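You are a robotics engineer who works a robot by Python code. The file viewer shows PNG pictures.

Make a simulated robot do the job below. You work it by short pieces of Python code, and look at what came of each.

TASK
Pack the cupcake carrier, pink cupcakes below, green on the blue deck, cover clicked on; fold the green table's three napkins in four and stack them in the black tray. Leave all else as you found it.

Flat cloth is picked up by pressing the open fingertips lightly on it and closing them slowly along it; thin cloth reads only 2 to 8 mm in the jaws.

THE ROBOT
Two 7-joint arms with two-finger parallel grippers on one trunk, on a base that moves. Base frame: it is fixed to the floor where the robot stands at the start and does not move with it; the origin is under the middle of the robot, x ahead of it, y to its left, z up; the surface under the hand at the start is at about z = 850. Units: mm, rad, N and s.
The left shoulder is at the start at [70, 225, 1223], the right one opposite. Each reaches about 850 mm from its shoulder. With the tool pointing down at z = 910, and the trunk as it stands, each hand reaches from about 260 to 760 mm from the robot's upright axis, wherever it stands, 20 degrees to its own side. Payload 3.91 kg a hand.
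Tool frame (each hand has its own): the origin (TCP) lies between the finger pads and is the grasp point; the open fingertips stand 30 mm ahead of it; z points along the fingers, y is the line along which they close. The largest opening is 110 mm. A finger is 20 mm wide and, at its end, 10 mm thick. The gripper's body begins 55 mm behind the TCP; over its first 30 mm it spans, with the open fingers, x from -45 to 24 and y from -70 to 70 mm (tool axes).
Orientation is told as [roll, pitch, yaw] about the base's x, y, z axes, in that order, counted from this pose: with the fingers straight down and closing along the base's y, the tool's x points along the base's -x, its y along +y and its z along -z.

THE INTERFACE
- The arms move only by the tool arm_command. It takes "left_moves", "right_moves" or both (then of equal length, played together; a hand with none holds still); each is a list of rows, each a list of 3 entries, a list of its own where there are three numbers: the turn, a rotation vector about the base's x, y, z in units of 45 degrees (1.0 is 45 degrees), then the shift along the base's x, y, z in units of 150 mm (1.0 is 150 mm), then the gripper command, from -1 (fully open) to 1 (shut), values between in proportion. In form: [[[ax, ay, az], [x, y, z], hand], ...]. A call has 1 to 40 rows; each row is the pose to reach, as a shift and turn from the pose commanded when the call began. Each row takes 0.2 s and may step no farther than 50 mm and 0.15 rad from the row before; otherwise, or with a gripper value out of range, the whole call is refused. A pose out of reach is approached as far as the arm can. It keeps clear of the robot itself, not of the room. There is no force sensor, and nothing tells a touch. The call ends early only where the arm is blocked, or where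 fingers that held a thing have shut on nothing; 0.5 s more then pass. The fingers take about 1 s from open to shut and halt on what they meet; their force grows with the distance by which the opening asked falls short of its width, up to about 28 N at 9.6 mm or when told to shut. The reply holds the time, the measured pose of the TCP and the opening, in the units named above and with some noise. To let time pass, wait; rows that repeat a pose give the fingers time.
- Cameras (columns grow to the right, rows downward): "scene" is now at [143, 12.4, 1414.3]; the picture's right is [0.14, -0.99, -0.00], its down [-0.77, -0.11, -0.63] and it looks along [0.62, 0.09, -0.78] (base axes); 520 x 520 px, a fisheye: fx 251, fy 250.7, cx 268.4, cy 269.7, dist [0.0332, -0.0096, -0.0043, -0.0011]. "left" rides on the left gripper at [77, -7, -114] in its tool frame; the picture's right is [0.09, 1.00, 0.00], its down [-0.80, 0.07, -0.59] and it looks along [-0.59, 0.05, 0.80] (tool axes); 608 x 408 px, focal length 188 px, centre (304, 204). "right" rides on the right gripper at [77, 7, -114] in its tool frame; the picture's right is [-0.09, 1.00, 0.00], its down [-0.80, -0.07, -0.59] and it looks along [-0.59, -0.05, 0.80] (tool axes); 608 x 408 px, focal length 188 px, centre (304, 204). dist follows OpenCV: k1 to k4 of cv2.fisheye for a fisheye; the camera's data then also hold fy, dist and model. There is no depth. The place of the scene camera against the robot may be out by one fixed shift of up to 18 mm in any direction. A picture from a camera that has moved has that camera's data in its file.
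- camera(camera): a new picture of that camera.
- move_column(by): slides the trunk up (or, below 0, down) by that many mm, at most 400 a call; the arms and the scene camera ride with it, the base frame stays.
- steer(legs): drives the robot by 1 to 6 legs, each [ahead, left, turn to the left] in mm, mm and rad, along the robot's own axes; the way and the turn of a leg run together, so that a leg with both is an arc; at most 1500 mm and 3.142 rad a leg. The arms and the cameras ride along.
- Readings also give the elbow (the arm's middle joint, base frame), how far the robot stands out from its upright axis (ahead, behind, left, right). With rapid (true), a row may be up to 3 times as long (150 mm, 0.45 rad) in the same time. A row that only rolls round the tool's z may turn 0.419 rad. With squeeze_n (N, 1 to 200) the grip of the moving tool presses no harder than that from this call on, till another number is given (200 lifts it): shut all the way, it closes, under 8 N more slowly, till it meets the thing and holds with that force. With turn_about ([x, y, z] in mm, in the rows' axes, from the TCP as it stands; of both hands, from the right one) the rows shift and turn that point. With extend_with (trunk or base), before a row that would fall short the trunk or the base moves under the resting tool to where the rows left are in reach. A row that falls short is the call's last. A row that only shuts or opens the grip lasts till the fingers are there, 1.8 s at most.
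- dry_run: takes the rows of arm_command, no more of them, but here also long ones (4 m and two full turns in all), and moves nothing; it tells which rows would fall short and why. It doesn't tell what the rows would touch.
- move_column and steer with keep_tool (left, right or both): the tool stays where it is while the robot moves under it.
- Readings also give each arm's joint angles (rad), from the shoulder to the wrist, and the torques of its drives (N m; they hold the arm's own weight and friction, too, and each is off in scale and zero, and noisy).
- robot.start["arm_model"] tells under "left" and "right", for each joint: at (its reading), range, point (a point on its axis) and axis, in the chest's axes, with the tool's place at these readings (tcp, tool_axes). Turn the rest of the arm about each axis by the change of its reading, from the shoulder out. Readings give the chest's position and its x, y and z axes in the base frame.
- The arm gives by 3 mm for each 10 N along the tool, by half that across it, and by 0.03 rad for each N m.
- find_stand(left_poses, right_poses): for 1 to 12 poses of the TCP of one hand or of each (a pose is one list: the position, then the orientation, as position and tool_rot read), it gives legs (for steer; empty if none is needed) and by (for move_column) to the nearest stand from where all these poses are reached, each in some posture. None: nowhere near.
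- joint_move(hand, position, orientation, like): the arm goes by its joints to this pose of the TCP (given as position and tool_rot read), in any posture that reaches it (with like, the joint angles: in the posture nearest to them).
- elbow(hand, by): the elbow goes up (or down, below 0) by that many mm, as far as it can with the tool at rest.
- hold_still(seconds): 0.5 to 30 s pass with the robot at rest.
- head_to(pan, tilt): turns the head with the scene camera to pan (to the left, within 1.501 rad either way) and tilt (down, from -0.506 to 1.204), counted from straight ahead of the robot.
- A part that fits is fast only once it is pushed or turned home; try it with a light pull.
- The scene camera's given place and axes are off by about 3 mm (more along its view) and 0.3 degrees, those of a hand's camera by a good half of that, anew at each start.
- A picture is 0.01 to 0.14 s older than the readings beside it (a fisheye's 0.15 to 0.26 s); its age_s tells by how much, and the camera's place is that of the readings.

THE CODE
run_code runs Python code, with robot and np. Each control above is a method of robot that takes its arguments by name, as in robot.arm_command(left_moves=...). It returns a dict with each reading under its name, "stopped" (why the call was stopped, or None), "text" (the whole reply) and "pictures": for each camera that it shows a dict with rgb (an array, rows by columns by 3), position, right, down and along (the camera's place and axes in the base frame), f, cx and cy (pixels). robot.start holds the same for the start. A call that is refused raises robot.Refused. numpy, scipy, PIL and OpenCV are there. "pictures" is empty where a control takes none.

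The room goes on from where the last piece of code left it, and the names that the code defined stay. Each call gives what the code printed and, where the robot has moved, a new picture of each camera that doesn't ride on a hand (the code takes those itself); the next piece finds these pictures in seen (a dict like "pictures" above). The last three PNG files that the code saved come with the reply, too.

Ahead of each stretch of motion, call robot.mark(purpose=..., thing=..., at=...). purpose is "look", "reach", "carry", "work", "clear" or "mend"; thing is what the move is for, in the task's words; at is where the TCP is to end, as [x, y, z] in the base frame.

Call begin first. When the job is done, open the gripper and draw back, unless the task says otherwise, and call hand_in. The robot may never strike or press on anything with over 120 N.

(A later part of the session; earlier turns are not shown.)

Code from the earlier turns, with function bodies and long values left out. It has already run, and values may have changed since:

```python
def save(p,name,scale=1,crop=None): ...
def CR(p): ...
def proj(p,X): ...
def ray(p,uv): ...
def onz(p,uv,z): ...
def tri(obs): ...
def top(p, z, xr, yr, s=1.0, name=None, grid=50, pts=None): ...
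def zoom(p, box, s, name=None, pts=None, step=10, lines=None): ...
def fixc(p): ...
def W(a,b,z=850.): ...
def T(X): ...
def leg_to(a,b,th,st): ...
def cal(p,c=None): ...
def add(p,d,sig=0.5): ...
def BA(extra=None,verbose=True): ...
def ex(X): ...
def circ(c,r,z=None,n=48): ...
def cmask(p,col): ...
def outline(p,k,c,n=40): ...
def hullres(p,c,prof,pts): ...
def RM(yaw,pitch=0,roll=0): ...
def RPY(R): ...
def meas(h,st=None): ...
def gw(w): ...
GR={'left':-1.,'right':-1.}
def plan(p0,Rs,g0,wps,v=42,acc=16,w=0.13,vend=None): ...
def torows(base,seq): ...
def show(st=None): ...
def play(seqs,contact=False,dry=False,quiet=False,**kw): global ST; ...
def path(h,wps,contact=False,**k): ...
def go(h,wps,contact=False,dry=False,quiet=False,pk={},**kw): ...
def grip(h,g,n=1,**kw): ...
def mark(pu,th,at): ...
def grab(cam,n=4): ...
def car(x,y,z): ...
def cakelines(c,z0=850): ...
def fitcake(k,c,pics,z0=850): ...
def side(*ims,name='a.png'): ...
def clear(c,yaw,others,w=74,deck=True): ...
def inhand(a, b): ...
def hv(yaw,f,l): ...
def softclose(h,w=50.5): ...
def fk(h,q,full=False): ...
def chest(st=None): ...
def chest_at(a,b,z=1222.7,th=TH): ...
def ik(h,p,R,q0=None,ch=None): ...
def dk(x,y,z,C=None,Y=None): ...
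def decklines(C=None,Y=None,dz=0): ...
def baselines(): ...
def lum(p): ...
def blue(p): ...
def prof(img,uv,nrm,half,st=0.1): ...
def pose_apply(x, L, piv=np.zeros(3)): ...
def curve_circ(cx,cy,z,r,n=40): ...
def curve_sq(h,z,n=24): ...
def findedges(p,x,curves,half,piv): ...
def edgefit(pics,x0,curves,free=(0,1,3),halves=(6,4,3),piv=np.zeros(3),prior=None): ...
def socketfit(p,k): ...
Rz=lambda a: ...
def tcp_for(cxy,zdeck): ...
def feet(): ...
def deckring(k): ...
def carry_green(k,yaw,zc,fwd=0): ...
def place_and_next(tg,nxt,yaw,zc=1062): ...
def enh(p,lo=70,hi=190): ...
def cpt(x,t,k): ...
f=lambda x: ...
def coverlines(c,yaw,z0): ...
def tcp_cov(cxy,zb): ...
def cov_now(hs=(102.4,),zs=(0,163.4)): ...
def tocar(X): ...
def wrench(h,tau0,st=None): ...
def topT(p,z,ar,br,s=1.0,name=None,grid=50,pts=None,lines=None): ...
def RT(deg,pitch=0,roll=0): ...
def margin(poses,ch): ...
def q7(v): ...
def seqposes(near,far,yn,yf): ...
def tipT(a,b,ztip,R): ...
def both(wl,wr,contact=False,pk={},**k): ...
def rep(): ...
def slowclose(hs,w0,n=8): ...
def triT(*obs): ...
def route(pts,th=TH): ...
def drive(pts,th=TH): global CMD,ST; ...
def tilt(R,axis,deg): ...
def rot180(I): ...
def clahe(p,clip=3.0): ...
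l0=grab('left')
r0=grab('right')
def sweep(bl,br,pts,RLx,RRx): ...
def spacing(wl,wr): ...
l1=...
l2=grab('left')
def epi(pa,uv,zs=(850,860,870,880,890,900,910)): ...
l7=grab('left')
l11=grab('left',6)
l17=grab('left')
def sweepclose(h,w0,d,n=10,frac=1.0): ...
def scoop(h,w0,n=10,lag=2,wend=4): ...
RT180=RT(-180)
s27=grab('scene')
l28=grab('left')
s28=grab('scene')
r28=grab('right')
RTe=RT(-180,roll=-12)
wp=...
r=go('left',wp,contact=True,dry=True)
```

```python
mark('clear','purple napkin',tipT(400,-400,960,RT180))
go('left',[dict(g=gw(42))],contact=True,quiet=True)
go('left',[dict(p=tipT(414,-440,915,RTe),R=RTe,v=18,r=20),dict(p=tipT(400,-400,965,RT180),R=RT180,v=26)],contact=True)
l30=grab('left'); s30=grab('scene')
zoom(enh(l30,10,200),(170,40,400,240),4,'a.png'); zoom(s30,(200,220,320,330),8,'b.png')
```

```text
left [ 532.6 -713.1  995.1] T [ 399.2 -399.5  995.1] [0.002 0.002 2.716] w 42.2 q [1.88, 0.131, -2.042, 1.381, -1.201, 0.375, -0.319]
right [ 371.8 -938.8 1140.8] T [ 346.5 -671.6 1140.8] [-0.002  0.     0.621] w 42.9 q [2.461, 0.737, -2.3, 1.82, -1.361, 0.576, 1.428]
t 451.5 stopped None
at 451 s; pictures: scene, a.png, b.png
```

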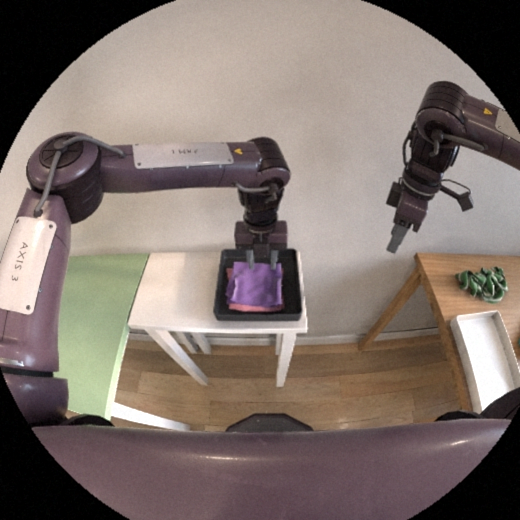

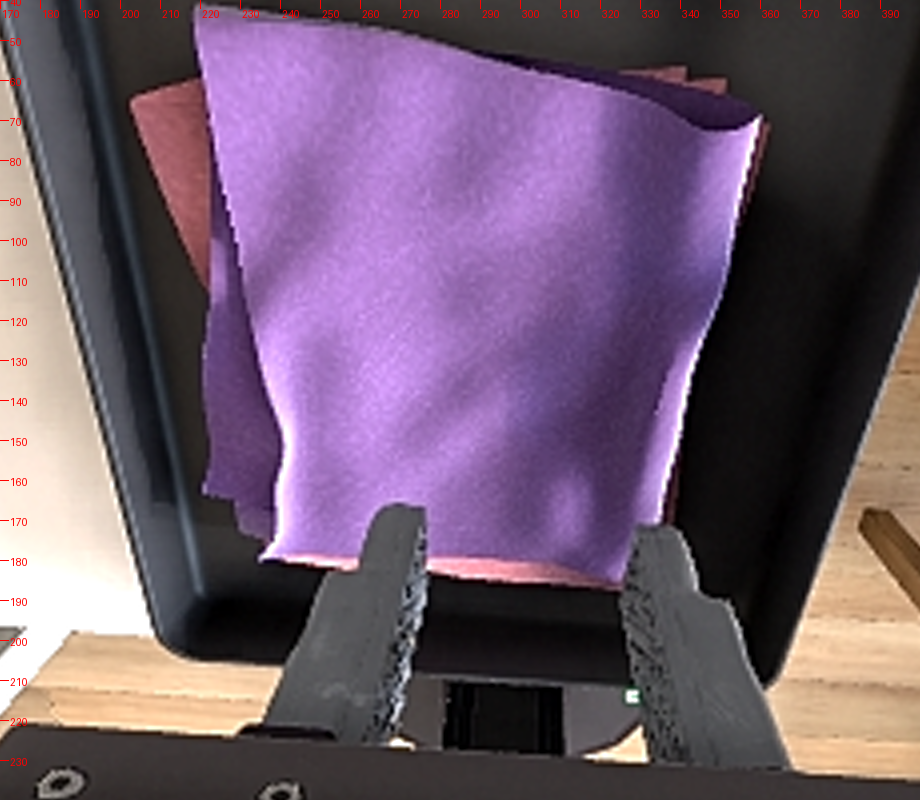

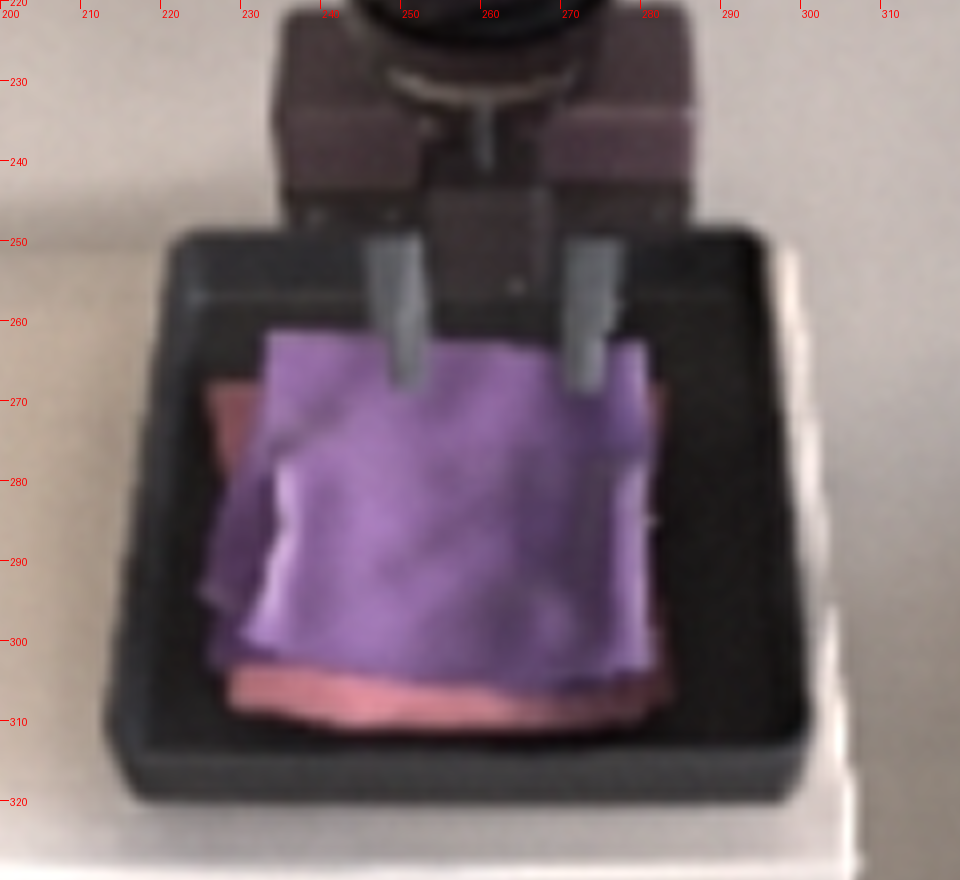

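```python
print(triT((l30,(218.5,41)),(s30,(233,261))),triT((l30,(360,69)),(s30,(280.5,262.5))),triT((l30,(235,180)),(s30,(230,300))),triT((l30,(221,163)),(s30,(225,294.5))))
zoom(l1,(335,120,545,280),5,'a.png'); zoom(l2,(420,90,575,230),7,'b.png'); zoom(r0,(180,90,275,175),10,'c.png')
for n,p in(('l1',l1),('l2',l2),('r0',r0),('l0',l0),('l7',l7),('l17',l17),('l11',l11)): print(n,T(p['position']).round(0))
```

```text
(array([ 487., -313.,  886.]), [2.1, 0.6]) (array([ 479., -449.,  888.]), [2.4, 0.7]) (array([ 348., -315.,  894.]), [0.5, 0.2]) (array([ 368., -299.,  890.]), [0.6, 0.3])
l1 [339. 880. 999.]
l2 [ 184.  847. 1129.]
r0 [ 255.  456. 1294.]
l0 [ 255.  927. 1304.]
l7 [ 229.  851. 1094.]
l17 [ 336.  894. 1070.]
l11 [ 184.  957. 1250.]
at 451 s; pictures: a.png, b.png, c.png
```

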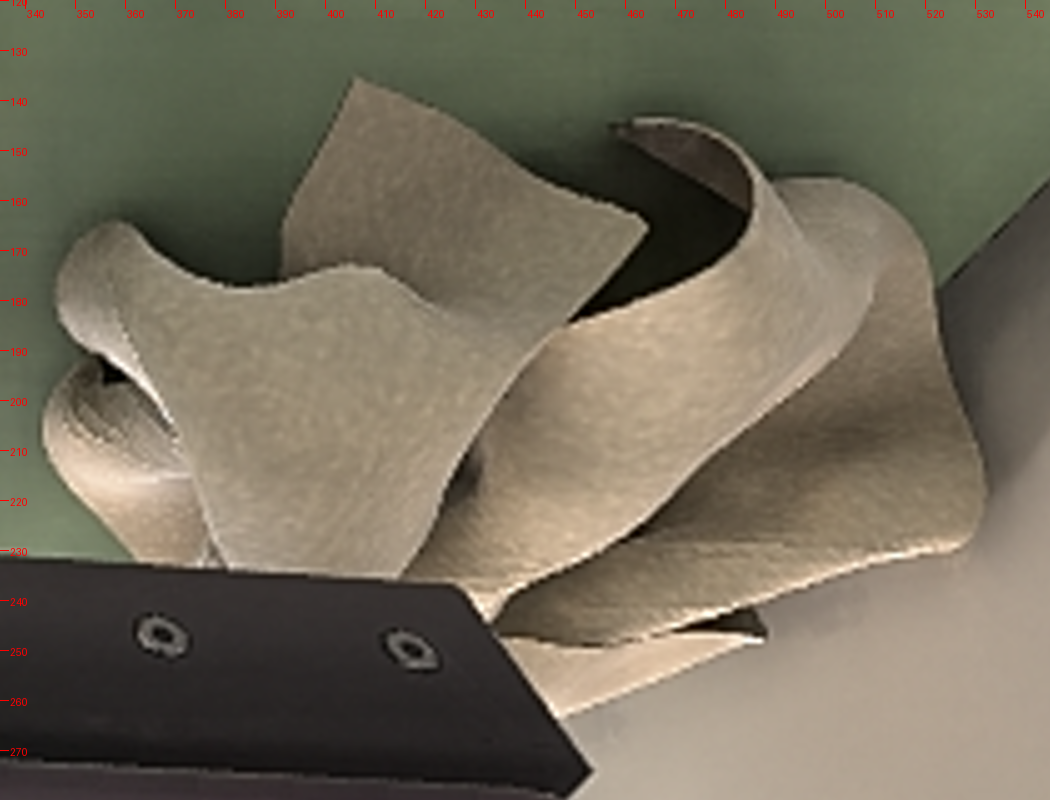

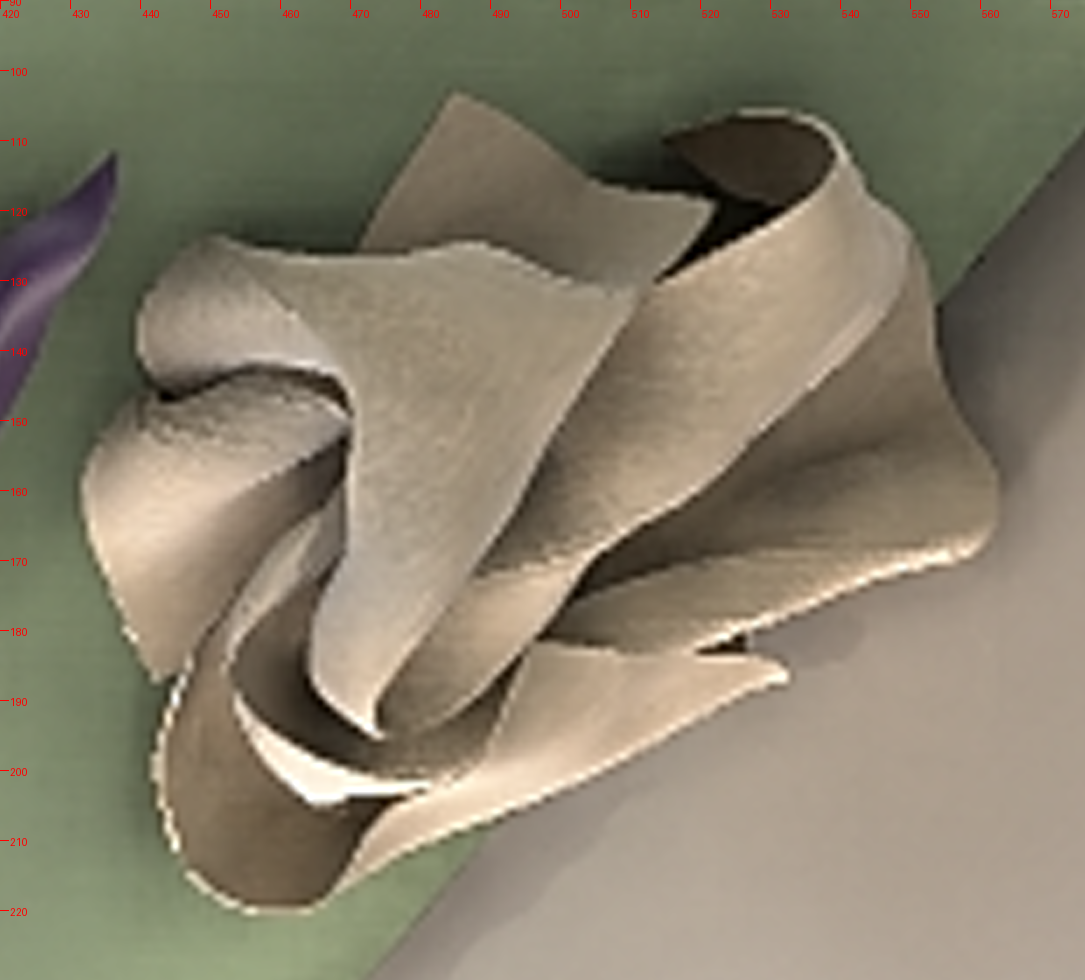

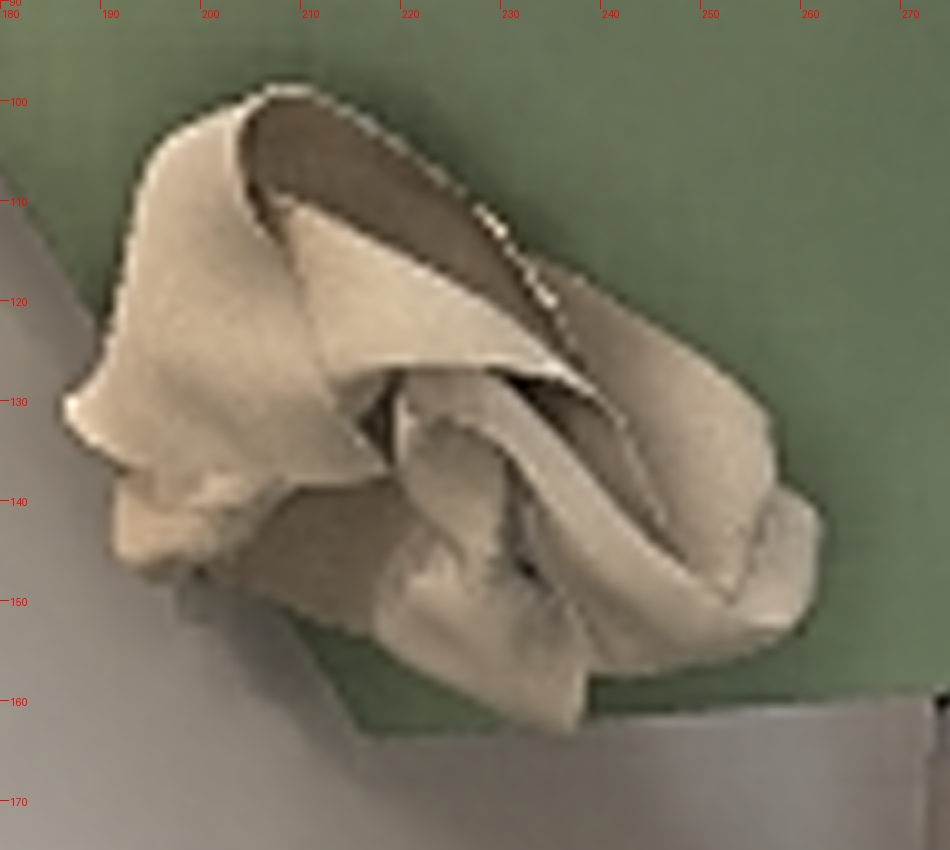

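```python
print('K2',triT((l1,(406,135)),(l2,(485,103)),(r0,(238,163))))
print('K2hemfold',triT((l1,(465,165)),(l2,(522,119))))
print('K2 other hem',triT((l1,(391,168)),(l2,(473,122))))
print('K3',triT((l1,(458,145)),(l2,(515,110))))
print('K3 loop',triT((l1,(485,158)),(l2,(539,112))))
print('tip',triT((l2,(474,195)),(r0,(220,130))))
print('K1',triT((l2,(496,182)),(r0,(219,137))))
print('K1 fold',triT((l2,(532,186)),(r0,(186.5,130.5)),(l1,(488,247))))
zoom(l17,(335,110,520,260),5.5,'a.png'); zoom(l7,(400,80,580,240),5.5,'b.png'); zoom(l0,(355,50,455,155),9,'c.png')
```

```text
K2 (array([440., 832., 859.]), [26.6, 18.0, 12.0])
K2hemfold (array([470., 818., 868.]), [0.4, 0.3])
K2 other hem (array([417., 807., 860.]), [1.7, 1.1])
K3 (array([472., 825., 849.]), [0.4, 0.2])
K3 loop (array([472., 828., 877.]), [1.4, 0.9])
tip (array([461., 714., 892.]), [4.3, 2.0])
K1 (array([477., 737., 889.]), [1.5, 0.6])
K1 fold (array([560., 725., 871.]), [1.0, 0.3, 1.1])
at 451 s; pictures: a.png, b.png, c.png
```

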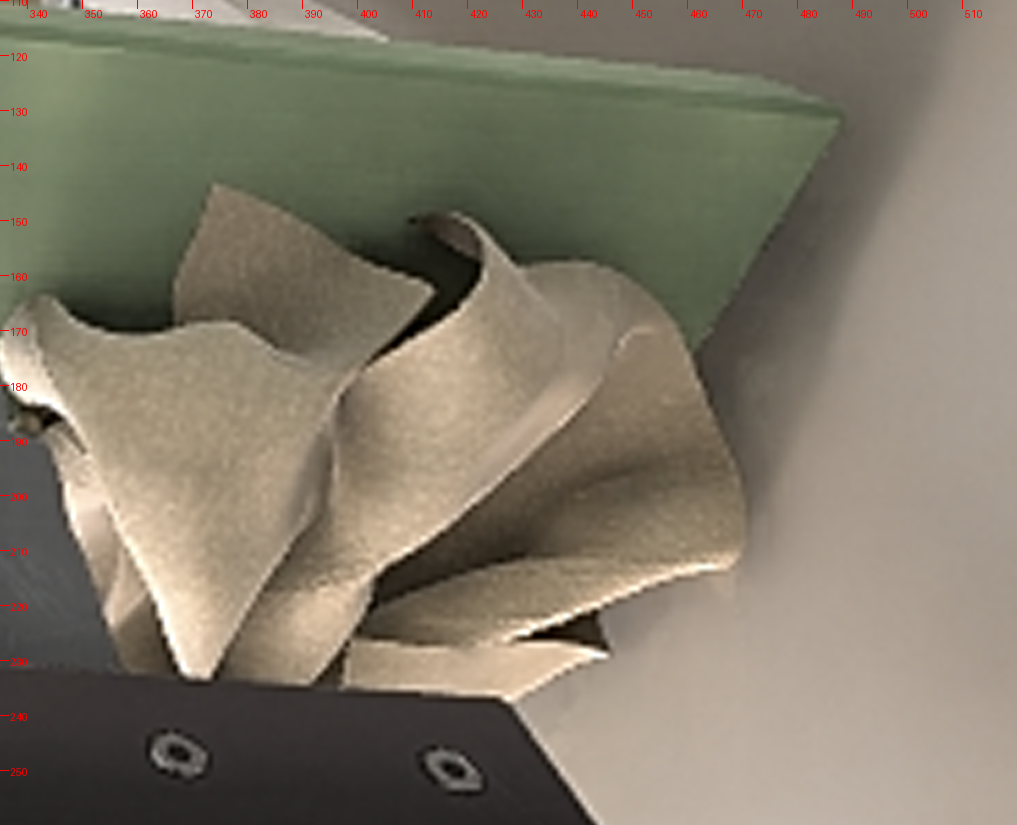

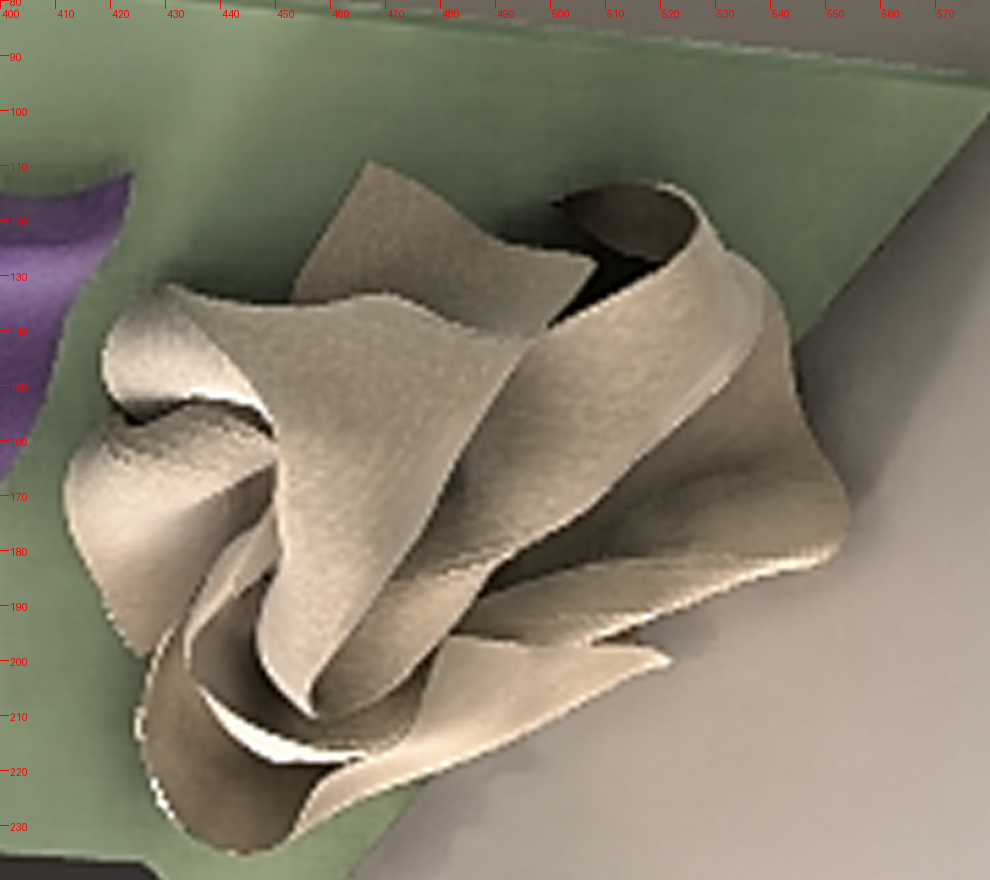

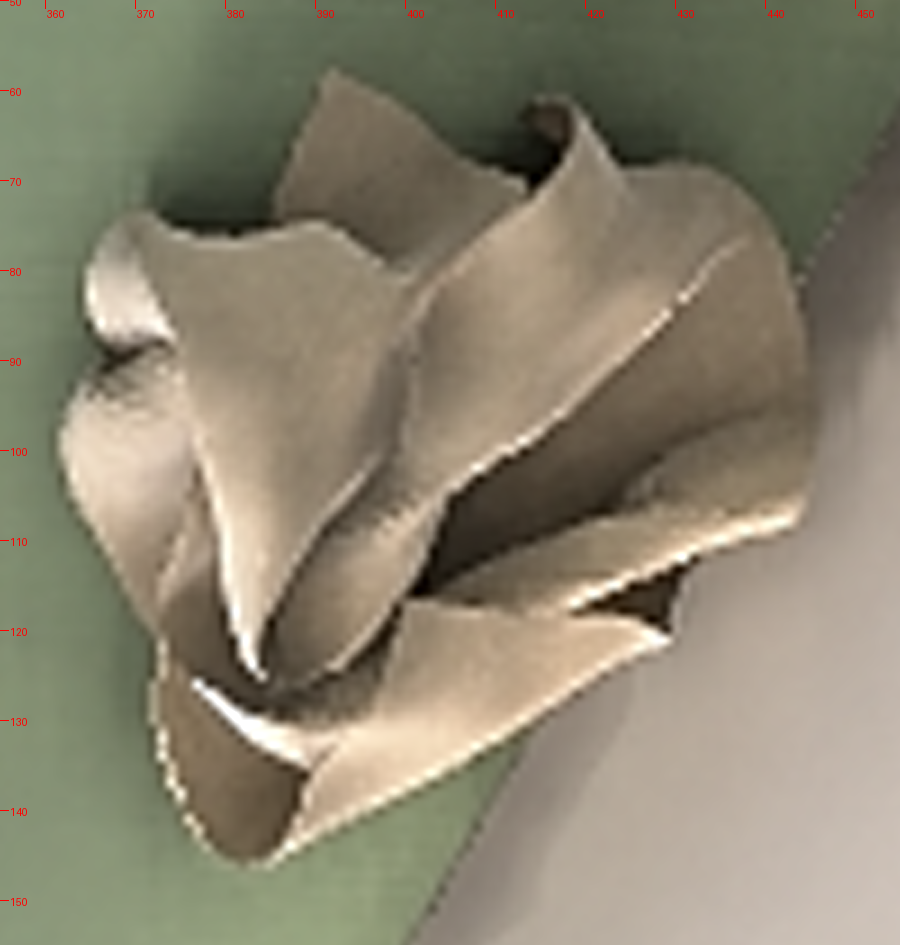

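```python
print('overhang',triT((l17,(377,168)),(l7,(470,133)),(l1,(406,173)),(l2,(487,124))))
print('K2',triT((l17,(374,143)),(l7,(467,109)),(l1,(406,135)),(l2,(485,103))))
RK=RT(-120,pitch=-15)
mark('reach','cream napkin',tipT(431,812,880,RK))
wp=[dict(p=tipT(360,-200,1100,RT(-125)),R=RT(-125),g=gw(34))]
r=go('left',wp,contact=True,dry=True)
if 'every row' in r['text']:
    go('left',wp,contact=True,quiet=True)
    drive([(-288,-120),(-288,330),(-192,568)])
    ST=robot.hold_still(seconds=0.6); CMD={h:meas(h) for h in GR}; rep()
    l31=grab('left'); s31=grab('scene'); save(l31,'a.png',1.6)
```

```text
overhang (array([429., 807., 868.]), [1.3, 0.4, 2.0, 0.5])
K2 (array([425., 830., 850.]), [0.2, 0.3, 0.5, 0.4])
13 rows; every row is in reach
stopped None [-199.  561.    0.] -0.2
left [ 925.6  408.8 1129.2] T [ 291.6  784.3 1129.2] [ 0.002 -0.002 -2.608] w 33.3 q [2.388, 0.649, -2.258, 1.78, -1.309, 0.578, 0.375]
right [ 720.   -13.6 1140.9] T [ 279.7  314.7 1140.9] [-0.003  0.004  0.627] w 42.9 q [2.459, 0.733, -2.3, 1.817, -1.361, 0.578, 1.426]
t 461.8 stopped None
left tip [ 291.2  782.8 1100. ] cmd [ 291.2  782.8 1100. ] w 33.3 F [ 7.6 -1.5  0.5] [ 0.002  0.    -2.608]
right tip [ 279.  313. 1111.] cmd [ 279.  313. 1111.] w 42.9 F [ 13.9   6.4 -16.4] [-0.003  0.002  0.625]
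at 462 s; pictures: scene, a.png
```

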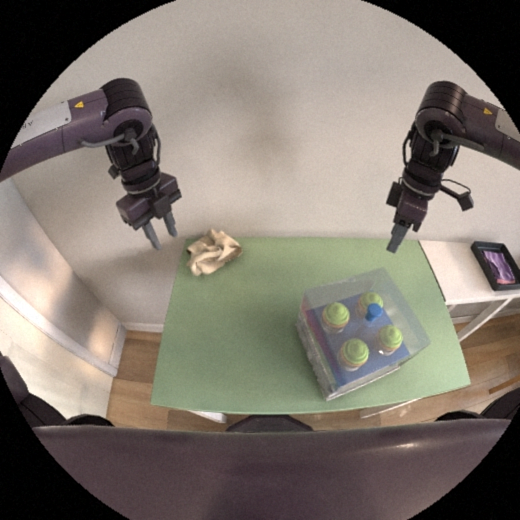

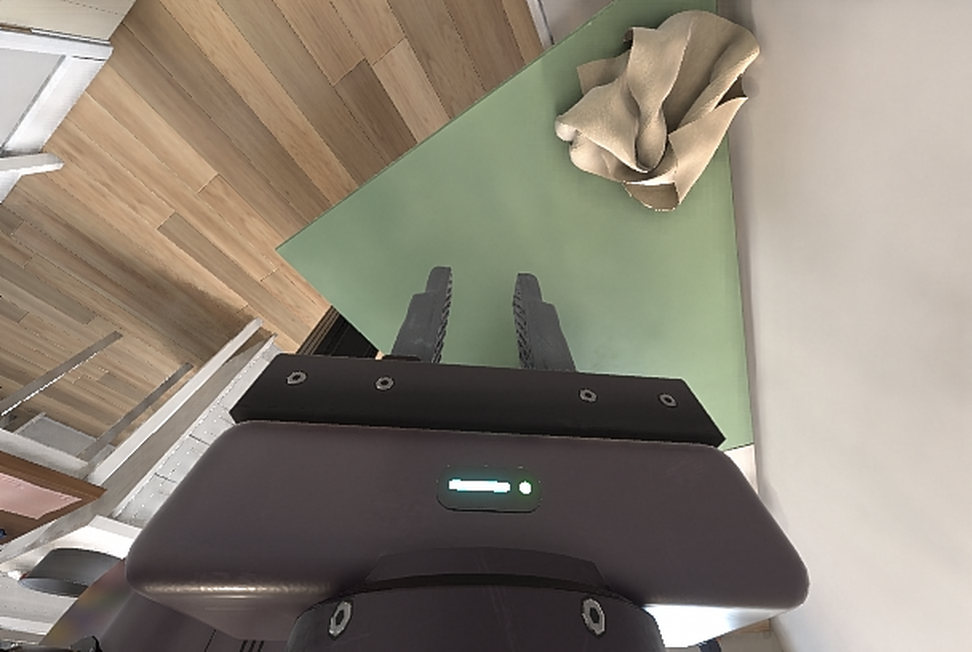

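```python
cK=np.array([425,830.]); hK=np.array([-0.43,-0.903]); iK=np.array([0.903,-0.43])
qK=cK+10*hK+9.5*iK; RK=RT(-115.5,pitch=-12); pK=tipT(*qK,850.8,RK)
wp=[dict(p=pK-RK[:,2]*45,R=RK,g=gw(31))]
r=go('left',wp+[dict(p=pK)],contact=True,dry=True)
if 'every row' in r['text']:
    mark('reach','cream napkin',pK)
    go('left',wp,contact=True)
    l32=grab('left')
    tp=[pK+RK[:,2]*30+RK[:,1]*y+RK[:,0]*x for y in(-25.5,-15.5,15.5,25.5) for x in(-10,10)]
    zoom(cal(l32),(240,90,400,240),6,'a.png',pts=tp)
```

```text
11 rows; every row is in reach
left [1076.4  391.8  923.5] T [435.9 831.4 923.5] [ 0.003 -0.211 -2.443] w 30.4 q [1.609, 0.325, -2.239, 0.639, -1.169, 0.744, -0.033]
right [ 718.3  -14.8 1141.1] T [ 278.6  312.9 1141.1] [-0.003  0.002  0.625] w 42.9 q [2.457, 0.738, -2.3, 1.824, -1.358, 0.572, 1.431]
t 465.5 stopped None
at 466 s; pictures: scene, a.png
```

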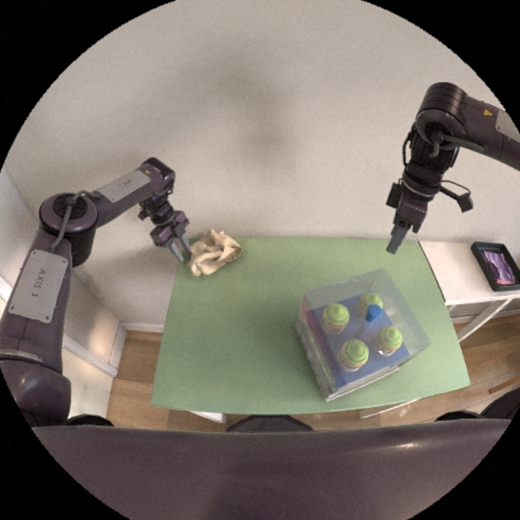

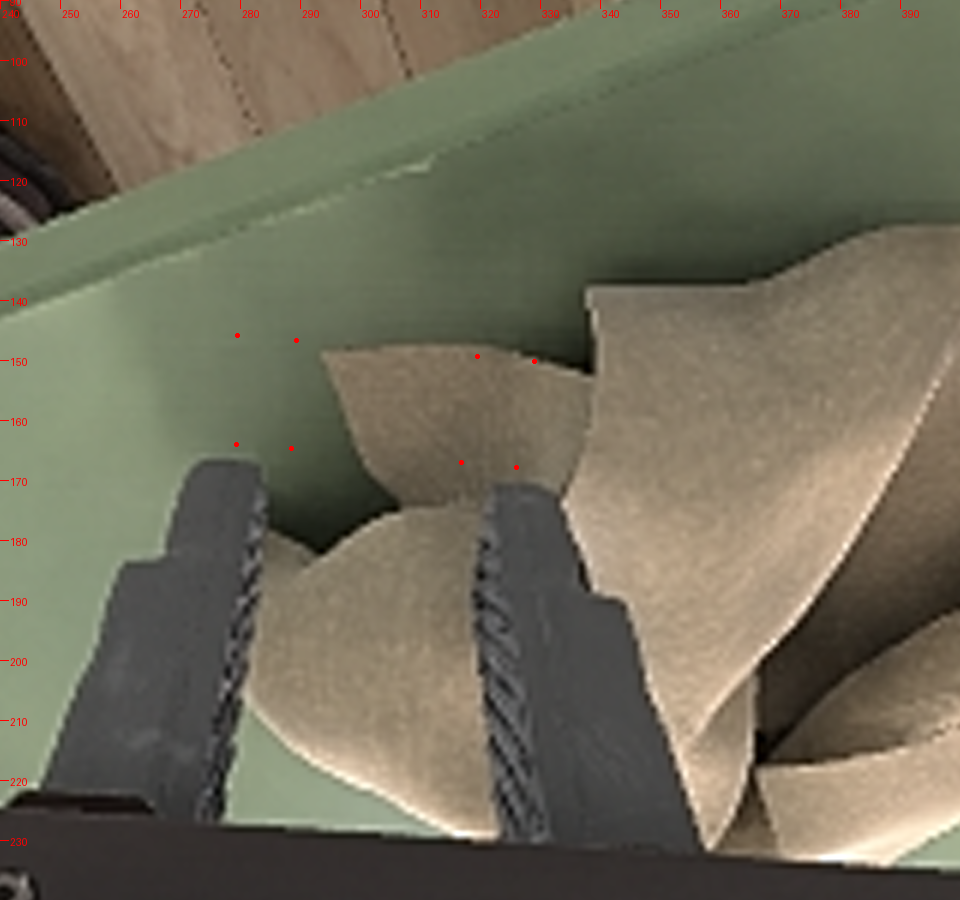

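```python
qK=cK+13.5*hK+11*iK; pK=tipT(*qK,850.5,RK)
go('left',[dict(p=pK-RK[:,2]*20,r=8,v=16),dict(p=pK,v=8)],contact=True,quiet=True); rep()
l33=grab('left')
mark('work','cream napkin',tipT(420,825,890,RK))
play({'left':[(CMD['left'][0],CMD['left'][1],gw(w)) for w in (24,16,8,0,0)]},contact=True,quiet=True,squeeze_n=200); print(ST['left_gripper_width'])
l34=grab('left')
go('left',[dict(p=tipT(418,832,890,RK),v=14)],contact=True)
l35=grab('left')
side(*[zoom(x,(250,110,370,240),3.3) for x in (l33,l34,l35)],name='a.png')
```

```text
left tip [429. 814. 853.] cmd [429.1 813.1 850.5] w 30.4 F [2.9 3.6 5.5] [ 0.007 -0.209 -2.443]
right tip [ 277.7  312.5 1111.5] cmd [ 279.  313. 1111.] w 42.9 F [ 15.6   6.2 -18.2] [-0.003  0.     0.625]
0.0
left [1064.1  405.   918.9] T [419.2 838.3 918.9] [ 0.002 -0.208 -2.442] w 0.0 q [1.621, 0.429, -2.154, 0.787, -1.178, 0.627, -0.014]
right [ 718.4  -14.8 1141.2] T [ 278.7  313.  1141.2] [-0.003  0.002  0.625] w 42.9 q [2.457, 0.738, -2.302, 1.824, -1.358, 0.572, 1.431]
t 470.7 stopped None
at 471 s; pictures: scene, a.png
```

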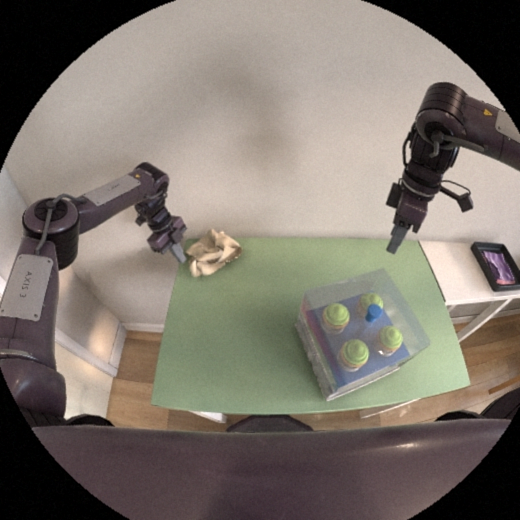

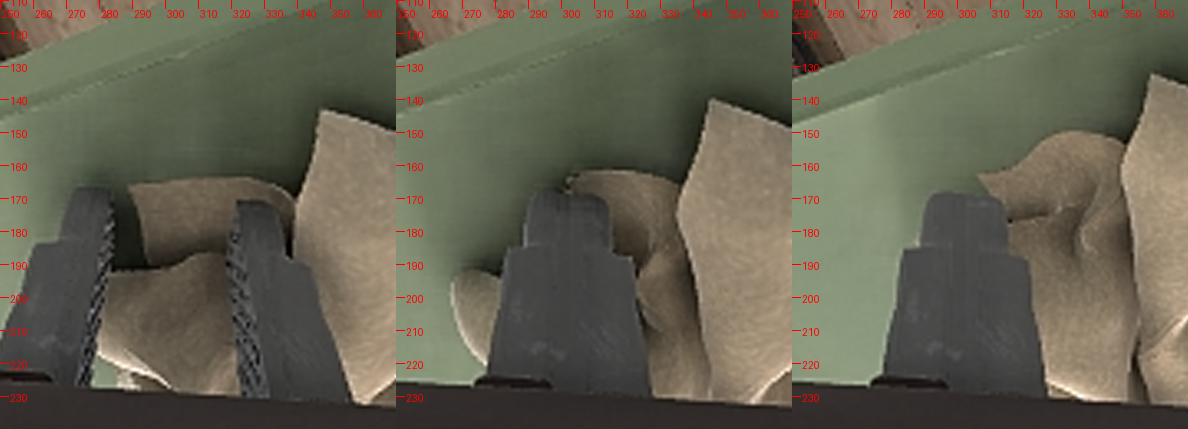

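```python
l35=grab('left',6); s35=grab('scene',8)
zoom(l35,(280,100,420,240),7,'a.png'); zoom(s35,(165,215,255,290),11,'b.png')
for z in (851,860,870): print(z,[T(onz(cal(l35),uv,z)).round(0)[:2] for uv in[(306,162),(331,149),(347,152),(315,176)]])
```

```text
851 [array([414., 821.]), array([443., 827.]), array([457., 818.]), array([417., 799.])]
860 [array([417., 827.]), array([443., 833.]), array([457., 824.]), array([419., 807.])]
870 [array([419., 833.]), array([444., 839.]), array([457., 831.]), array([422., 815.])]
at 471 s; pictures: a.png, b.png
```

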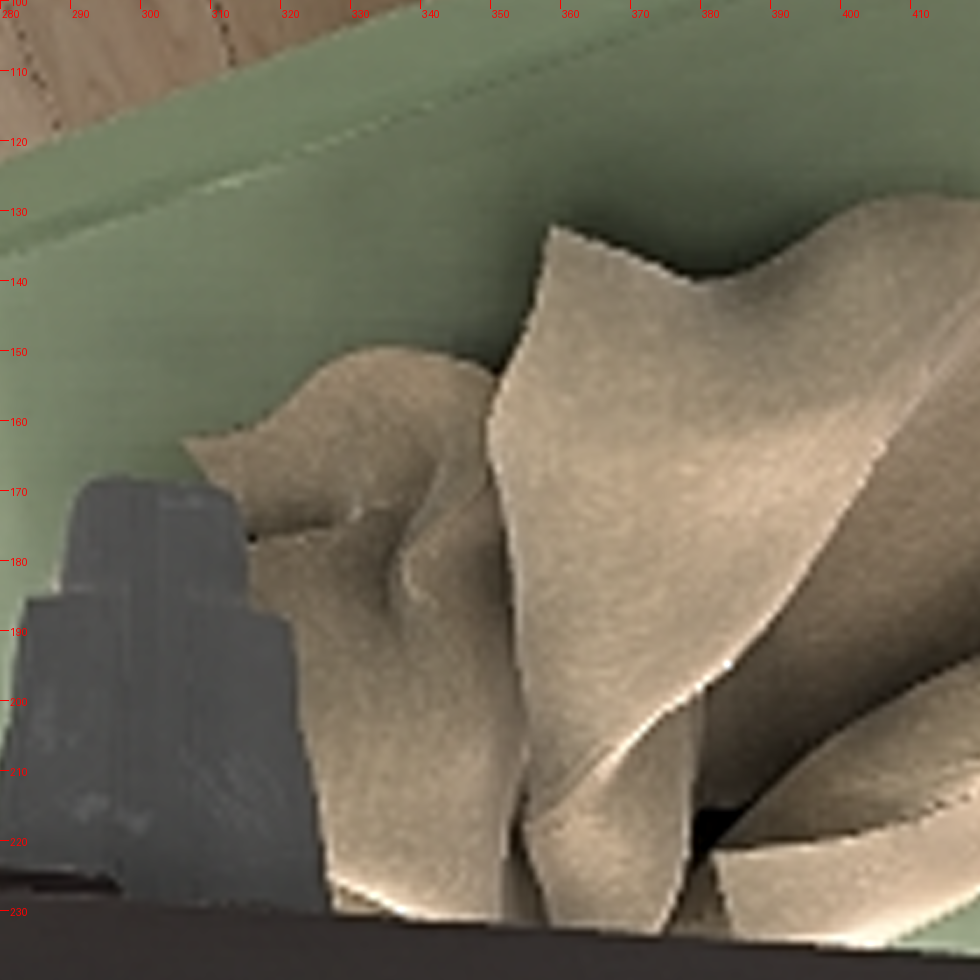

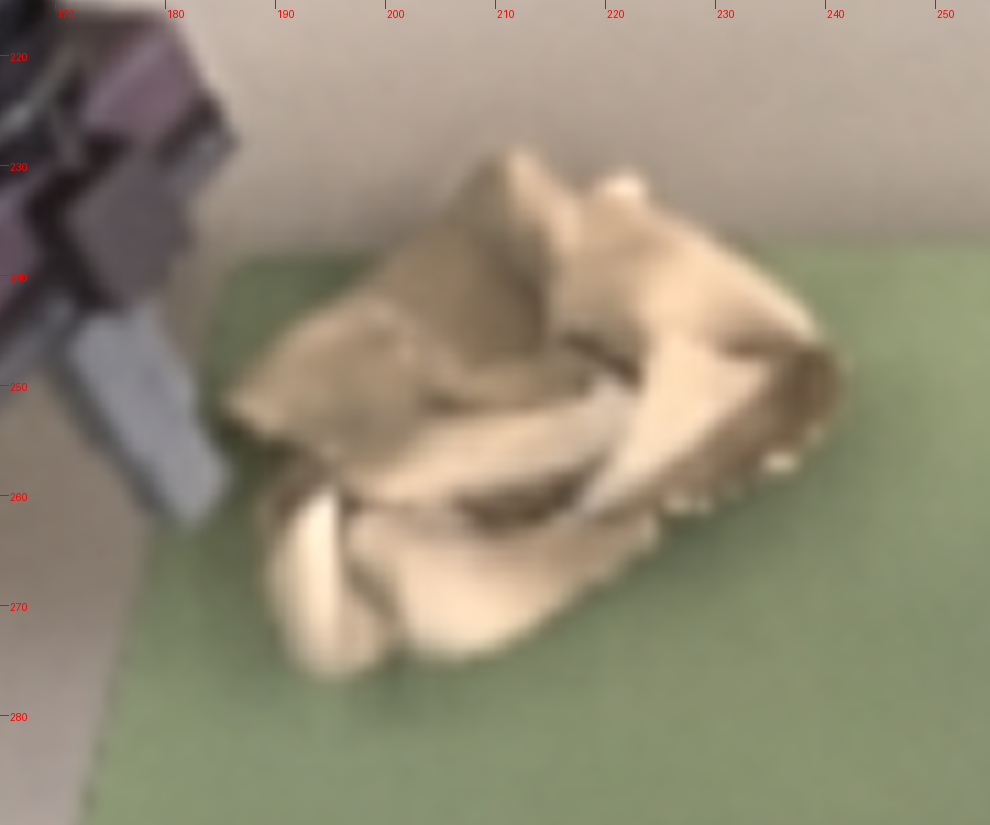

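```python
RK=RT(-95)
mark('mend','cream napkin',tipT(428,816,849,RK))
go('left',[dict(p=tipT(428,818,886,RK),R=RK,g=gw(36),v=20)],contact=True)
l36=grab('left',6)
pK=tipT(428,816,851,RK)
tp=[pK+RK[:,2]*30+RK[:,1]*y+RK[:,0]*x for y in(-28,-18,18,28) for x in(-10,10)]
zoom(cal(l36),(250,100,390,240),7,'a.png',pts=tp)
```

```text
left [1063.6  384.1  916.2] T [427.4 819.1 916.2] [ 0.     0.002 -2.086] w 35.0 q [1.611, 0.408, -2.046, 0.892, -1.223, 0.307, 0.442]
right [ 718.3  -15.  1141.1] T [ 278.7  312.7 1141.1] [-0.003  0.002  0.625] w 42.9 q [2.457, 0.738, -2.302, 1.824, -1.358, 0.572, 1.431]
t 473.5 stopped None
at 474 s; pictures: scene, a.png
```

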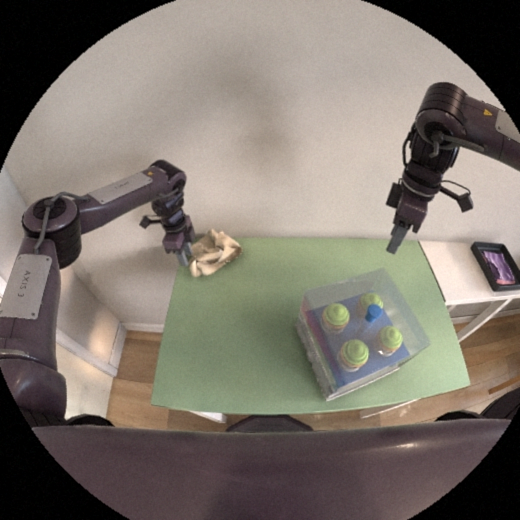

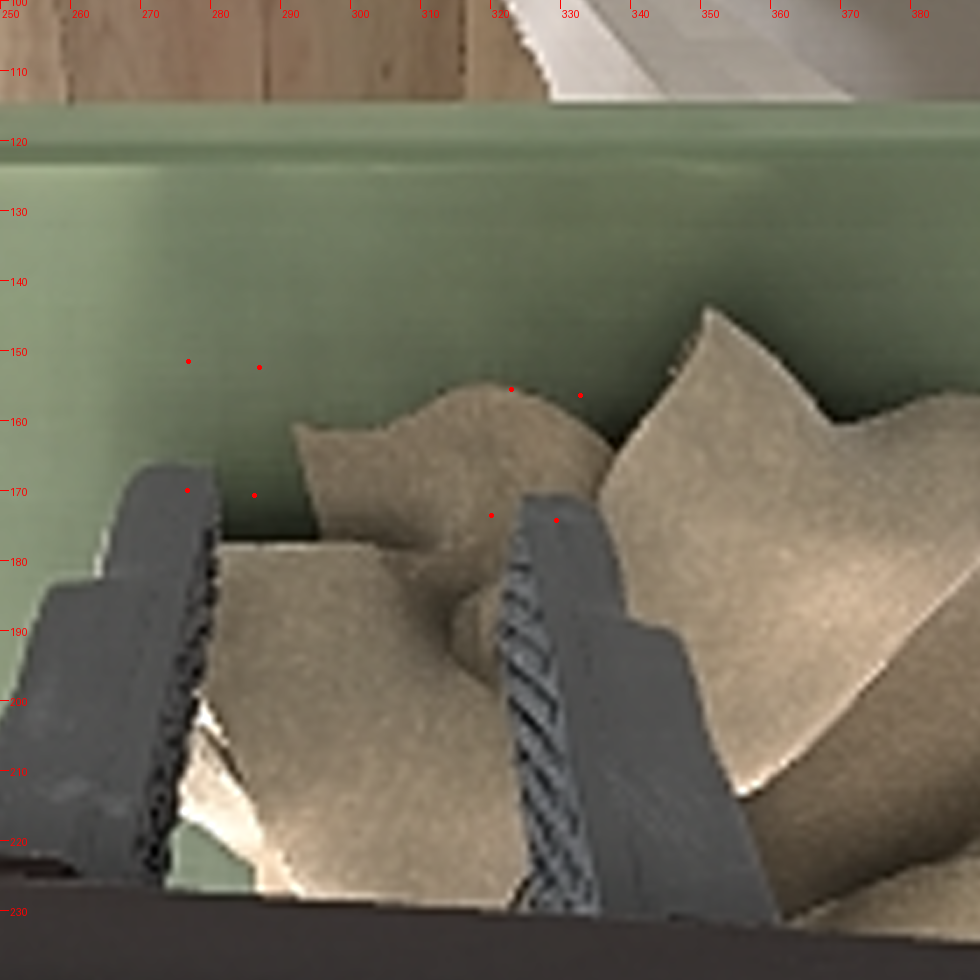

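```python
print('K2',triT((l35,(306,162.3)),(l36,(292,160.5))))
print('hump',triT((l35,(333,149.5)),(l36,(319,154.7))))
print('K3?',triT((l35,(358.7,132)),(l36,(351,143.5))),triT((l35,(358.7,132)),(l36,(351,143.5)),(s35,(185.5,251.5))))
print('overhang end',triT((l35,(328,175)),(l36,(305,178))))
for z in (851,860,870): print(z,[T(onz(cal(l36),uv,z)).round(0)[:2] for uv in[(292,160.5),(305,161),(319,154.7),(337,164),(295,177),(282,177.5)]])
```

```text
K2 (array([415., 820., 852.]), [0.8, 0.9])
hump (array([444., 823., 847.]), [0.6, 0.6])
K3? (array([470., 840., 859.]), [0.6, 0.6]) (array([471., 841., 867.]), [4.4, 3.0, 1.8])
overhang end (array([430., 800., 854.]), [1.7, 1.7])
851 [array([416., 819.]), array([429., 819.]), array([443., 825.]), array([462., 815.]), array([418., 800.]), array([404., 800.])]
860 [array([416., 823.]), array([429., 823.]), array([442., 829.]), array([460., 820.]), array([419., 805.]), array([405., 805.])]
870 [array([417., 827.]), array([429., 827.]), array([441., 833.]), array([458., 824.]), array([419., 811.]), array([407., 810.])]
at 474 s; pictures: none, as the robot has not moved
```

```python
RK=RT(-92); pK=tipT(428.5,813.5,848.8,RK)
go('left',[dict(p=tipT(428.5,818,866,RK),R=RK,g=gw(34),r=6,v=12),dict(p=pK,v=7)],contact=True,quiet=True); rep()
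l37=grab('left')
play({'left':[(CMD['left'][0],CMD['left'][1],gw(w)) for w in (27,20,13,6,0,0)]},contact=True,quiet=True,squeeze_n=200); print(ST['left_gripper_width'])
l38=grab('left'); ims=[l37,l38]
if ST['left_gripper_width']>1:
    mark('work','cream napkin',tipT(415,832,895,RK))
    go('left',[dict(p=tipT(415,830,895,RK),v=14)],contact=True)
    l39=grab('left'); ims.append(l39)
side(*[zoom(x,(250,110,370,240),3.3) for x in ims],name='a.png')
```

```text
left tip [428.5 814.1 851.1] cmd [428.5 813.5 848.8] w 34.0 F [2.  2.9 4.5] [ 0.007  0.002 -2.035]
right tip [ 278.1  312.6 1111.2] cmd [ 279.  313. 1111.] w 42.9 F [ 15.4   6.1 -17.8] [-0.003  0.002  0.625]
1.7
left [1056.   400.   925.1] T [413.9 830.4 925.1] [ 0.003 -0.003 -2.032] w 1.7 q [1.641, 0.494, -2.033, 1.012, -1.223, 0.274, 0.518]
right [ 718.3  -14.8 1141.2] T [ 278.6  312.9 1141.2] [-0.003  0.002  0.625] w 42.9 q [2.454, 0.738, -2.302, 1.826, -1.354, 0.569, 1.433]
t 480.6 stopped None
at 481 s; pictures: scene, a.png
```

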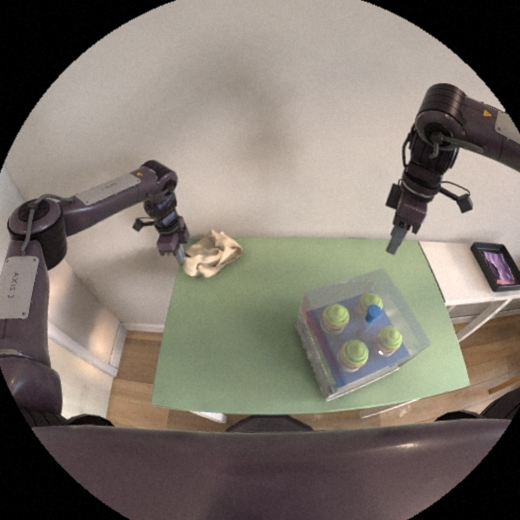

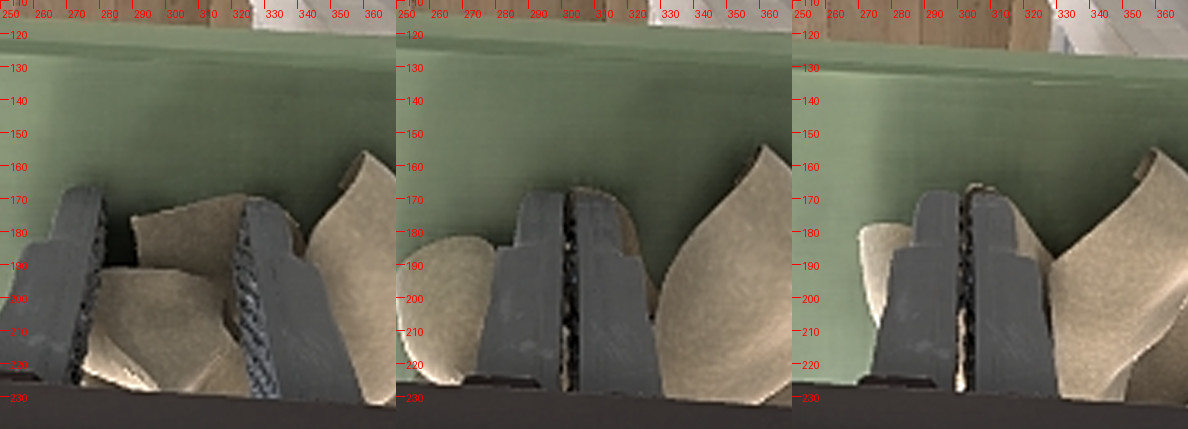

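```python
RH=RT(-90,pitch=-10)
print(ik('left',tipT(370,790,1280,RH),RH))
wp=[dict(p=tipT(385,800,1000,RT(-90)),R=RT(-90),v=26,r=50),dict(p=tipT(370,790,1280,RH),R=RH,v=30)]
r=go('left',wp,contact=True,dry=True)
if 'every row' in r['text']:
    mark('work','cream napkin',wp[-1]['p'])
    go('left',wp,contact=True)
    ST=robot.hold_still(seconds=1.0)
    l40=grab('left'); s40=grab('scene',6); r40=grab('right')
    zoom(s40,(110,100,290,300),5,'a.png'); zoom(l40,(220,60,400,240),5,'b.png'); save(r40,'c.png',1.6)
```

```text
(array([ 2.52,  0.25, -2.57,  1.06, -1.47,  1.22,  0.44]), 12.8, 0.0, 5)
17 rows; left hand would fall short: row 15, 16, 17 (row 15: joint 3, 5 at its end (1 is at the shoulder); short by 12.0 mm and 0.0 rad; the last pose is in reach with the trunk moved by 50.0 mm; with extend_with the robot looks for a place from which the rows are in reach)
at 481 s; pictures: scene
```

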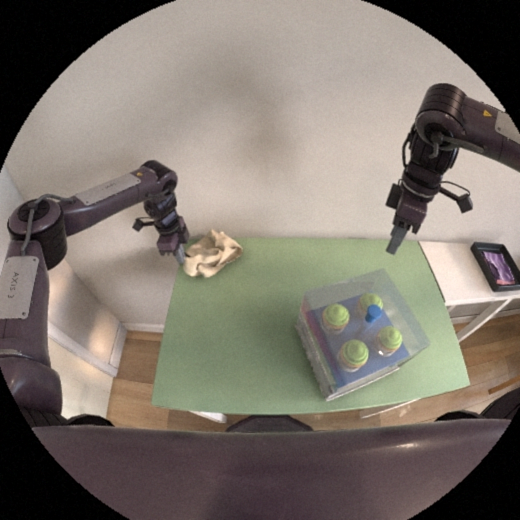

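```python
RH=RT(-90,pitch=-20)
print(ik('left',tipT(355,780,1255,RH),RH))
wp=[dict(p=tipT(385,800,1000,RT(-90)),R=RT(-90),v=26,r=50),dict(p=tipT(355,780,1255,RH),R=RH,v=30)]
r=go('left',wp,contact=True,dry=True)
if 'every row' in r['text']:
    mark('work','cream napkin',wp[-1]['p'])
    go('left',wp,contact=True)
    ST=robot.hold_still(seconds=1.0)
    l40=grab('left'); s40=grab('scene',6); r40=grab('right')
    zoom(s40,(110,100,290,300),5,'a.png'); zoom(l40,(220,60,400,240),5,'b.png'); save(r40,'c.png',1.6)
```

```text
(array([ 2.53,  0.44, -2.49,  1.22, -1.27,  1.21,  0.65]), 0.0, 0.07, 3)
16 rows; every row is in reach
left [ 985.6  388.9 1283.5] T [ 354.4  791.1 1283.5] [ 0.002 -0.347 -1.995] w 1.7 q [2.555, 0.445, -2.491, 1.239, -1.285, 1.206, 0.646]
right [ 718.5  -14.8 1140.9] T [ 278.8  313.  1140.9] [-0.003  0.002  0.625] w 42.9 q [2.459, 0.735, -2.3, 1.819, -1.361, 0.576, 1.428]
t 484.3 stopped None
at 486 s; pictures: scene, a.png, b.png, c.png
```

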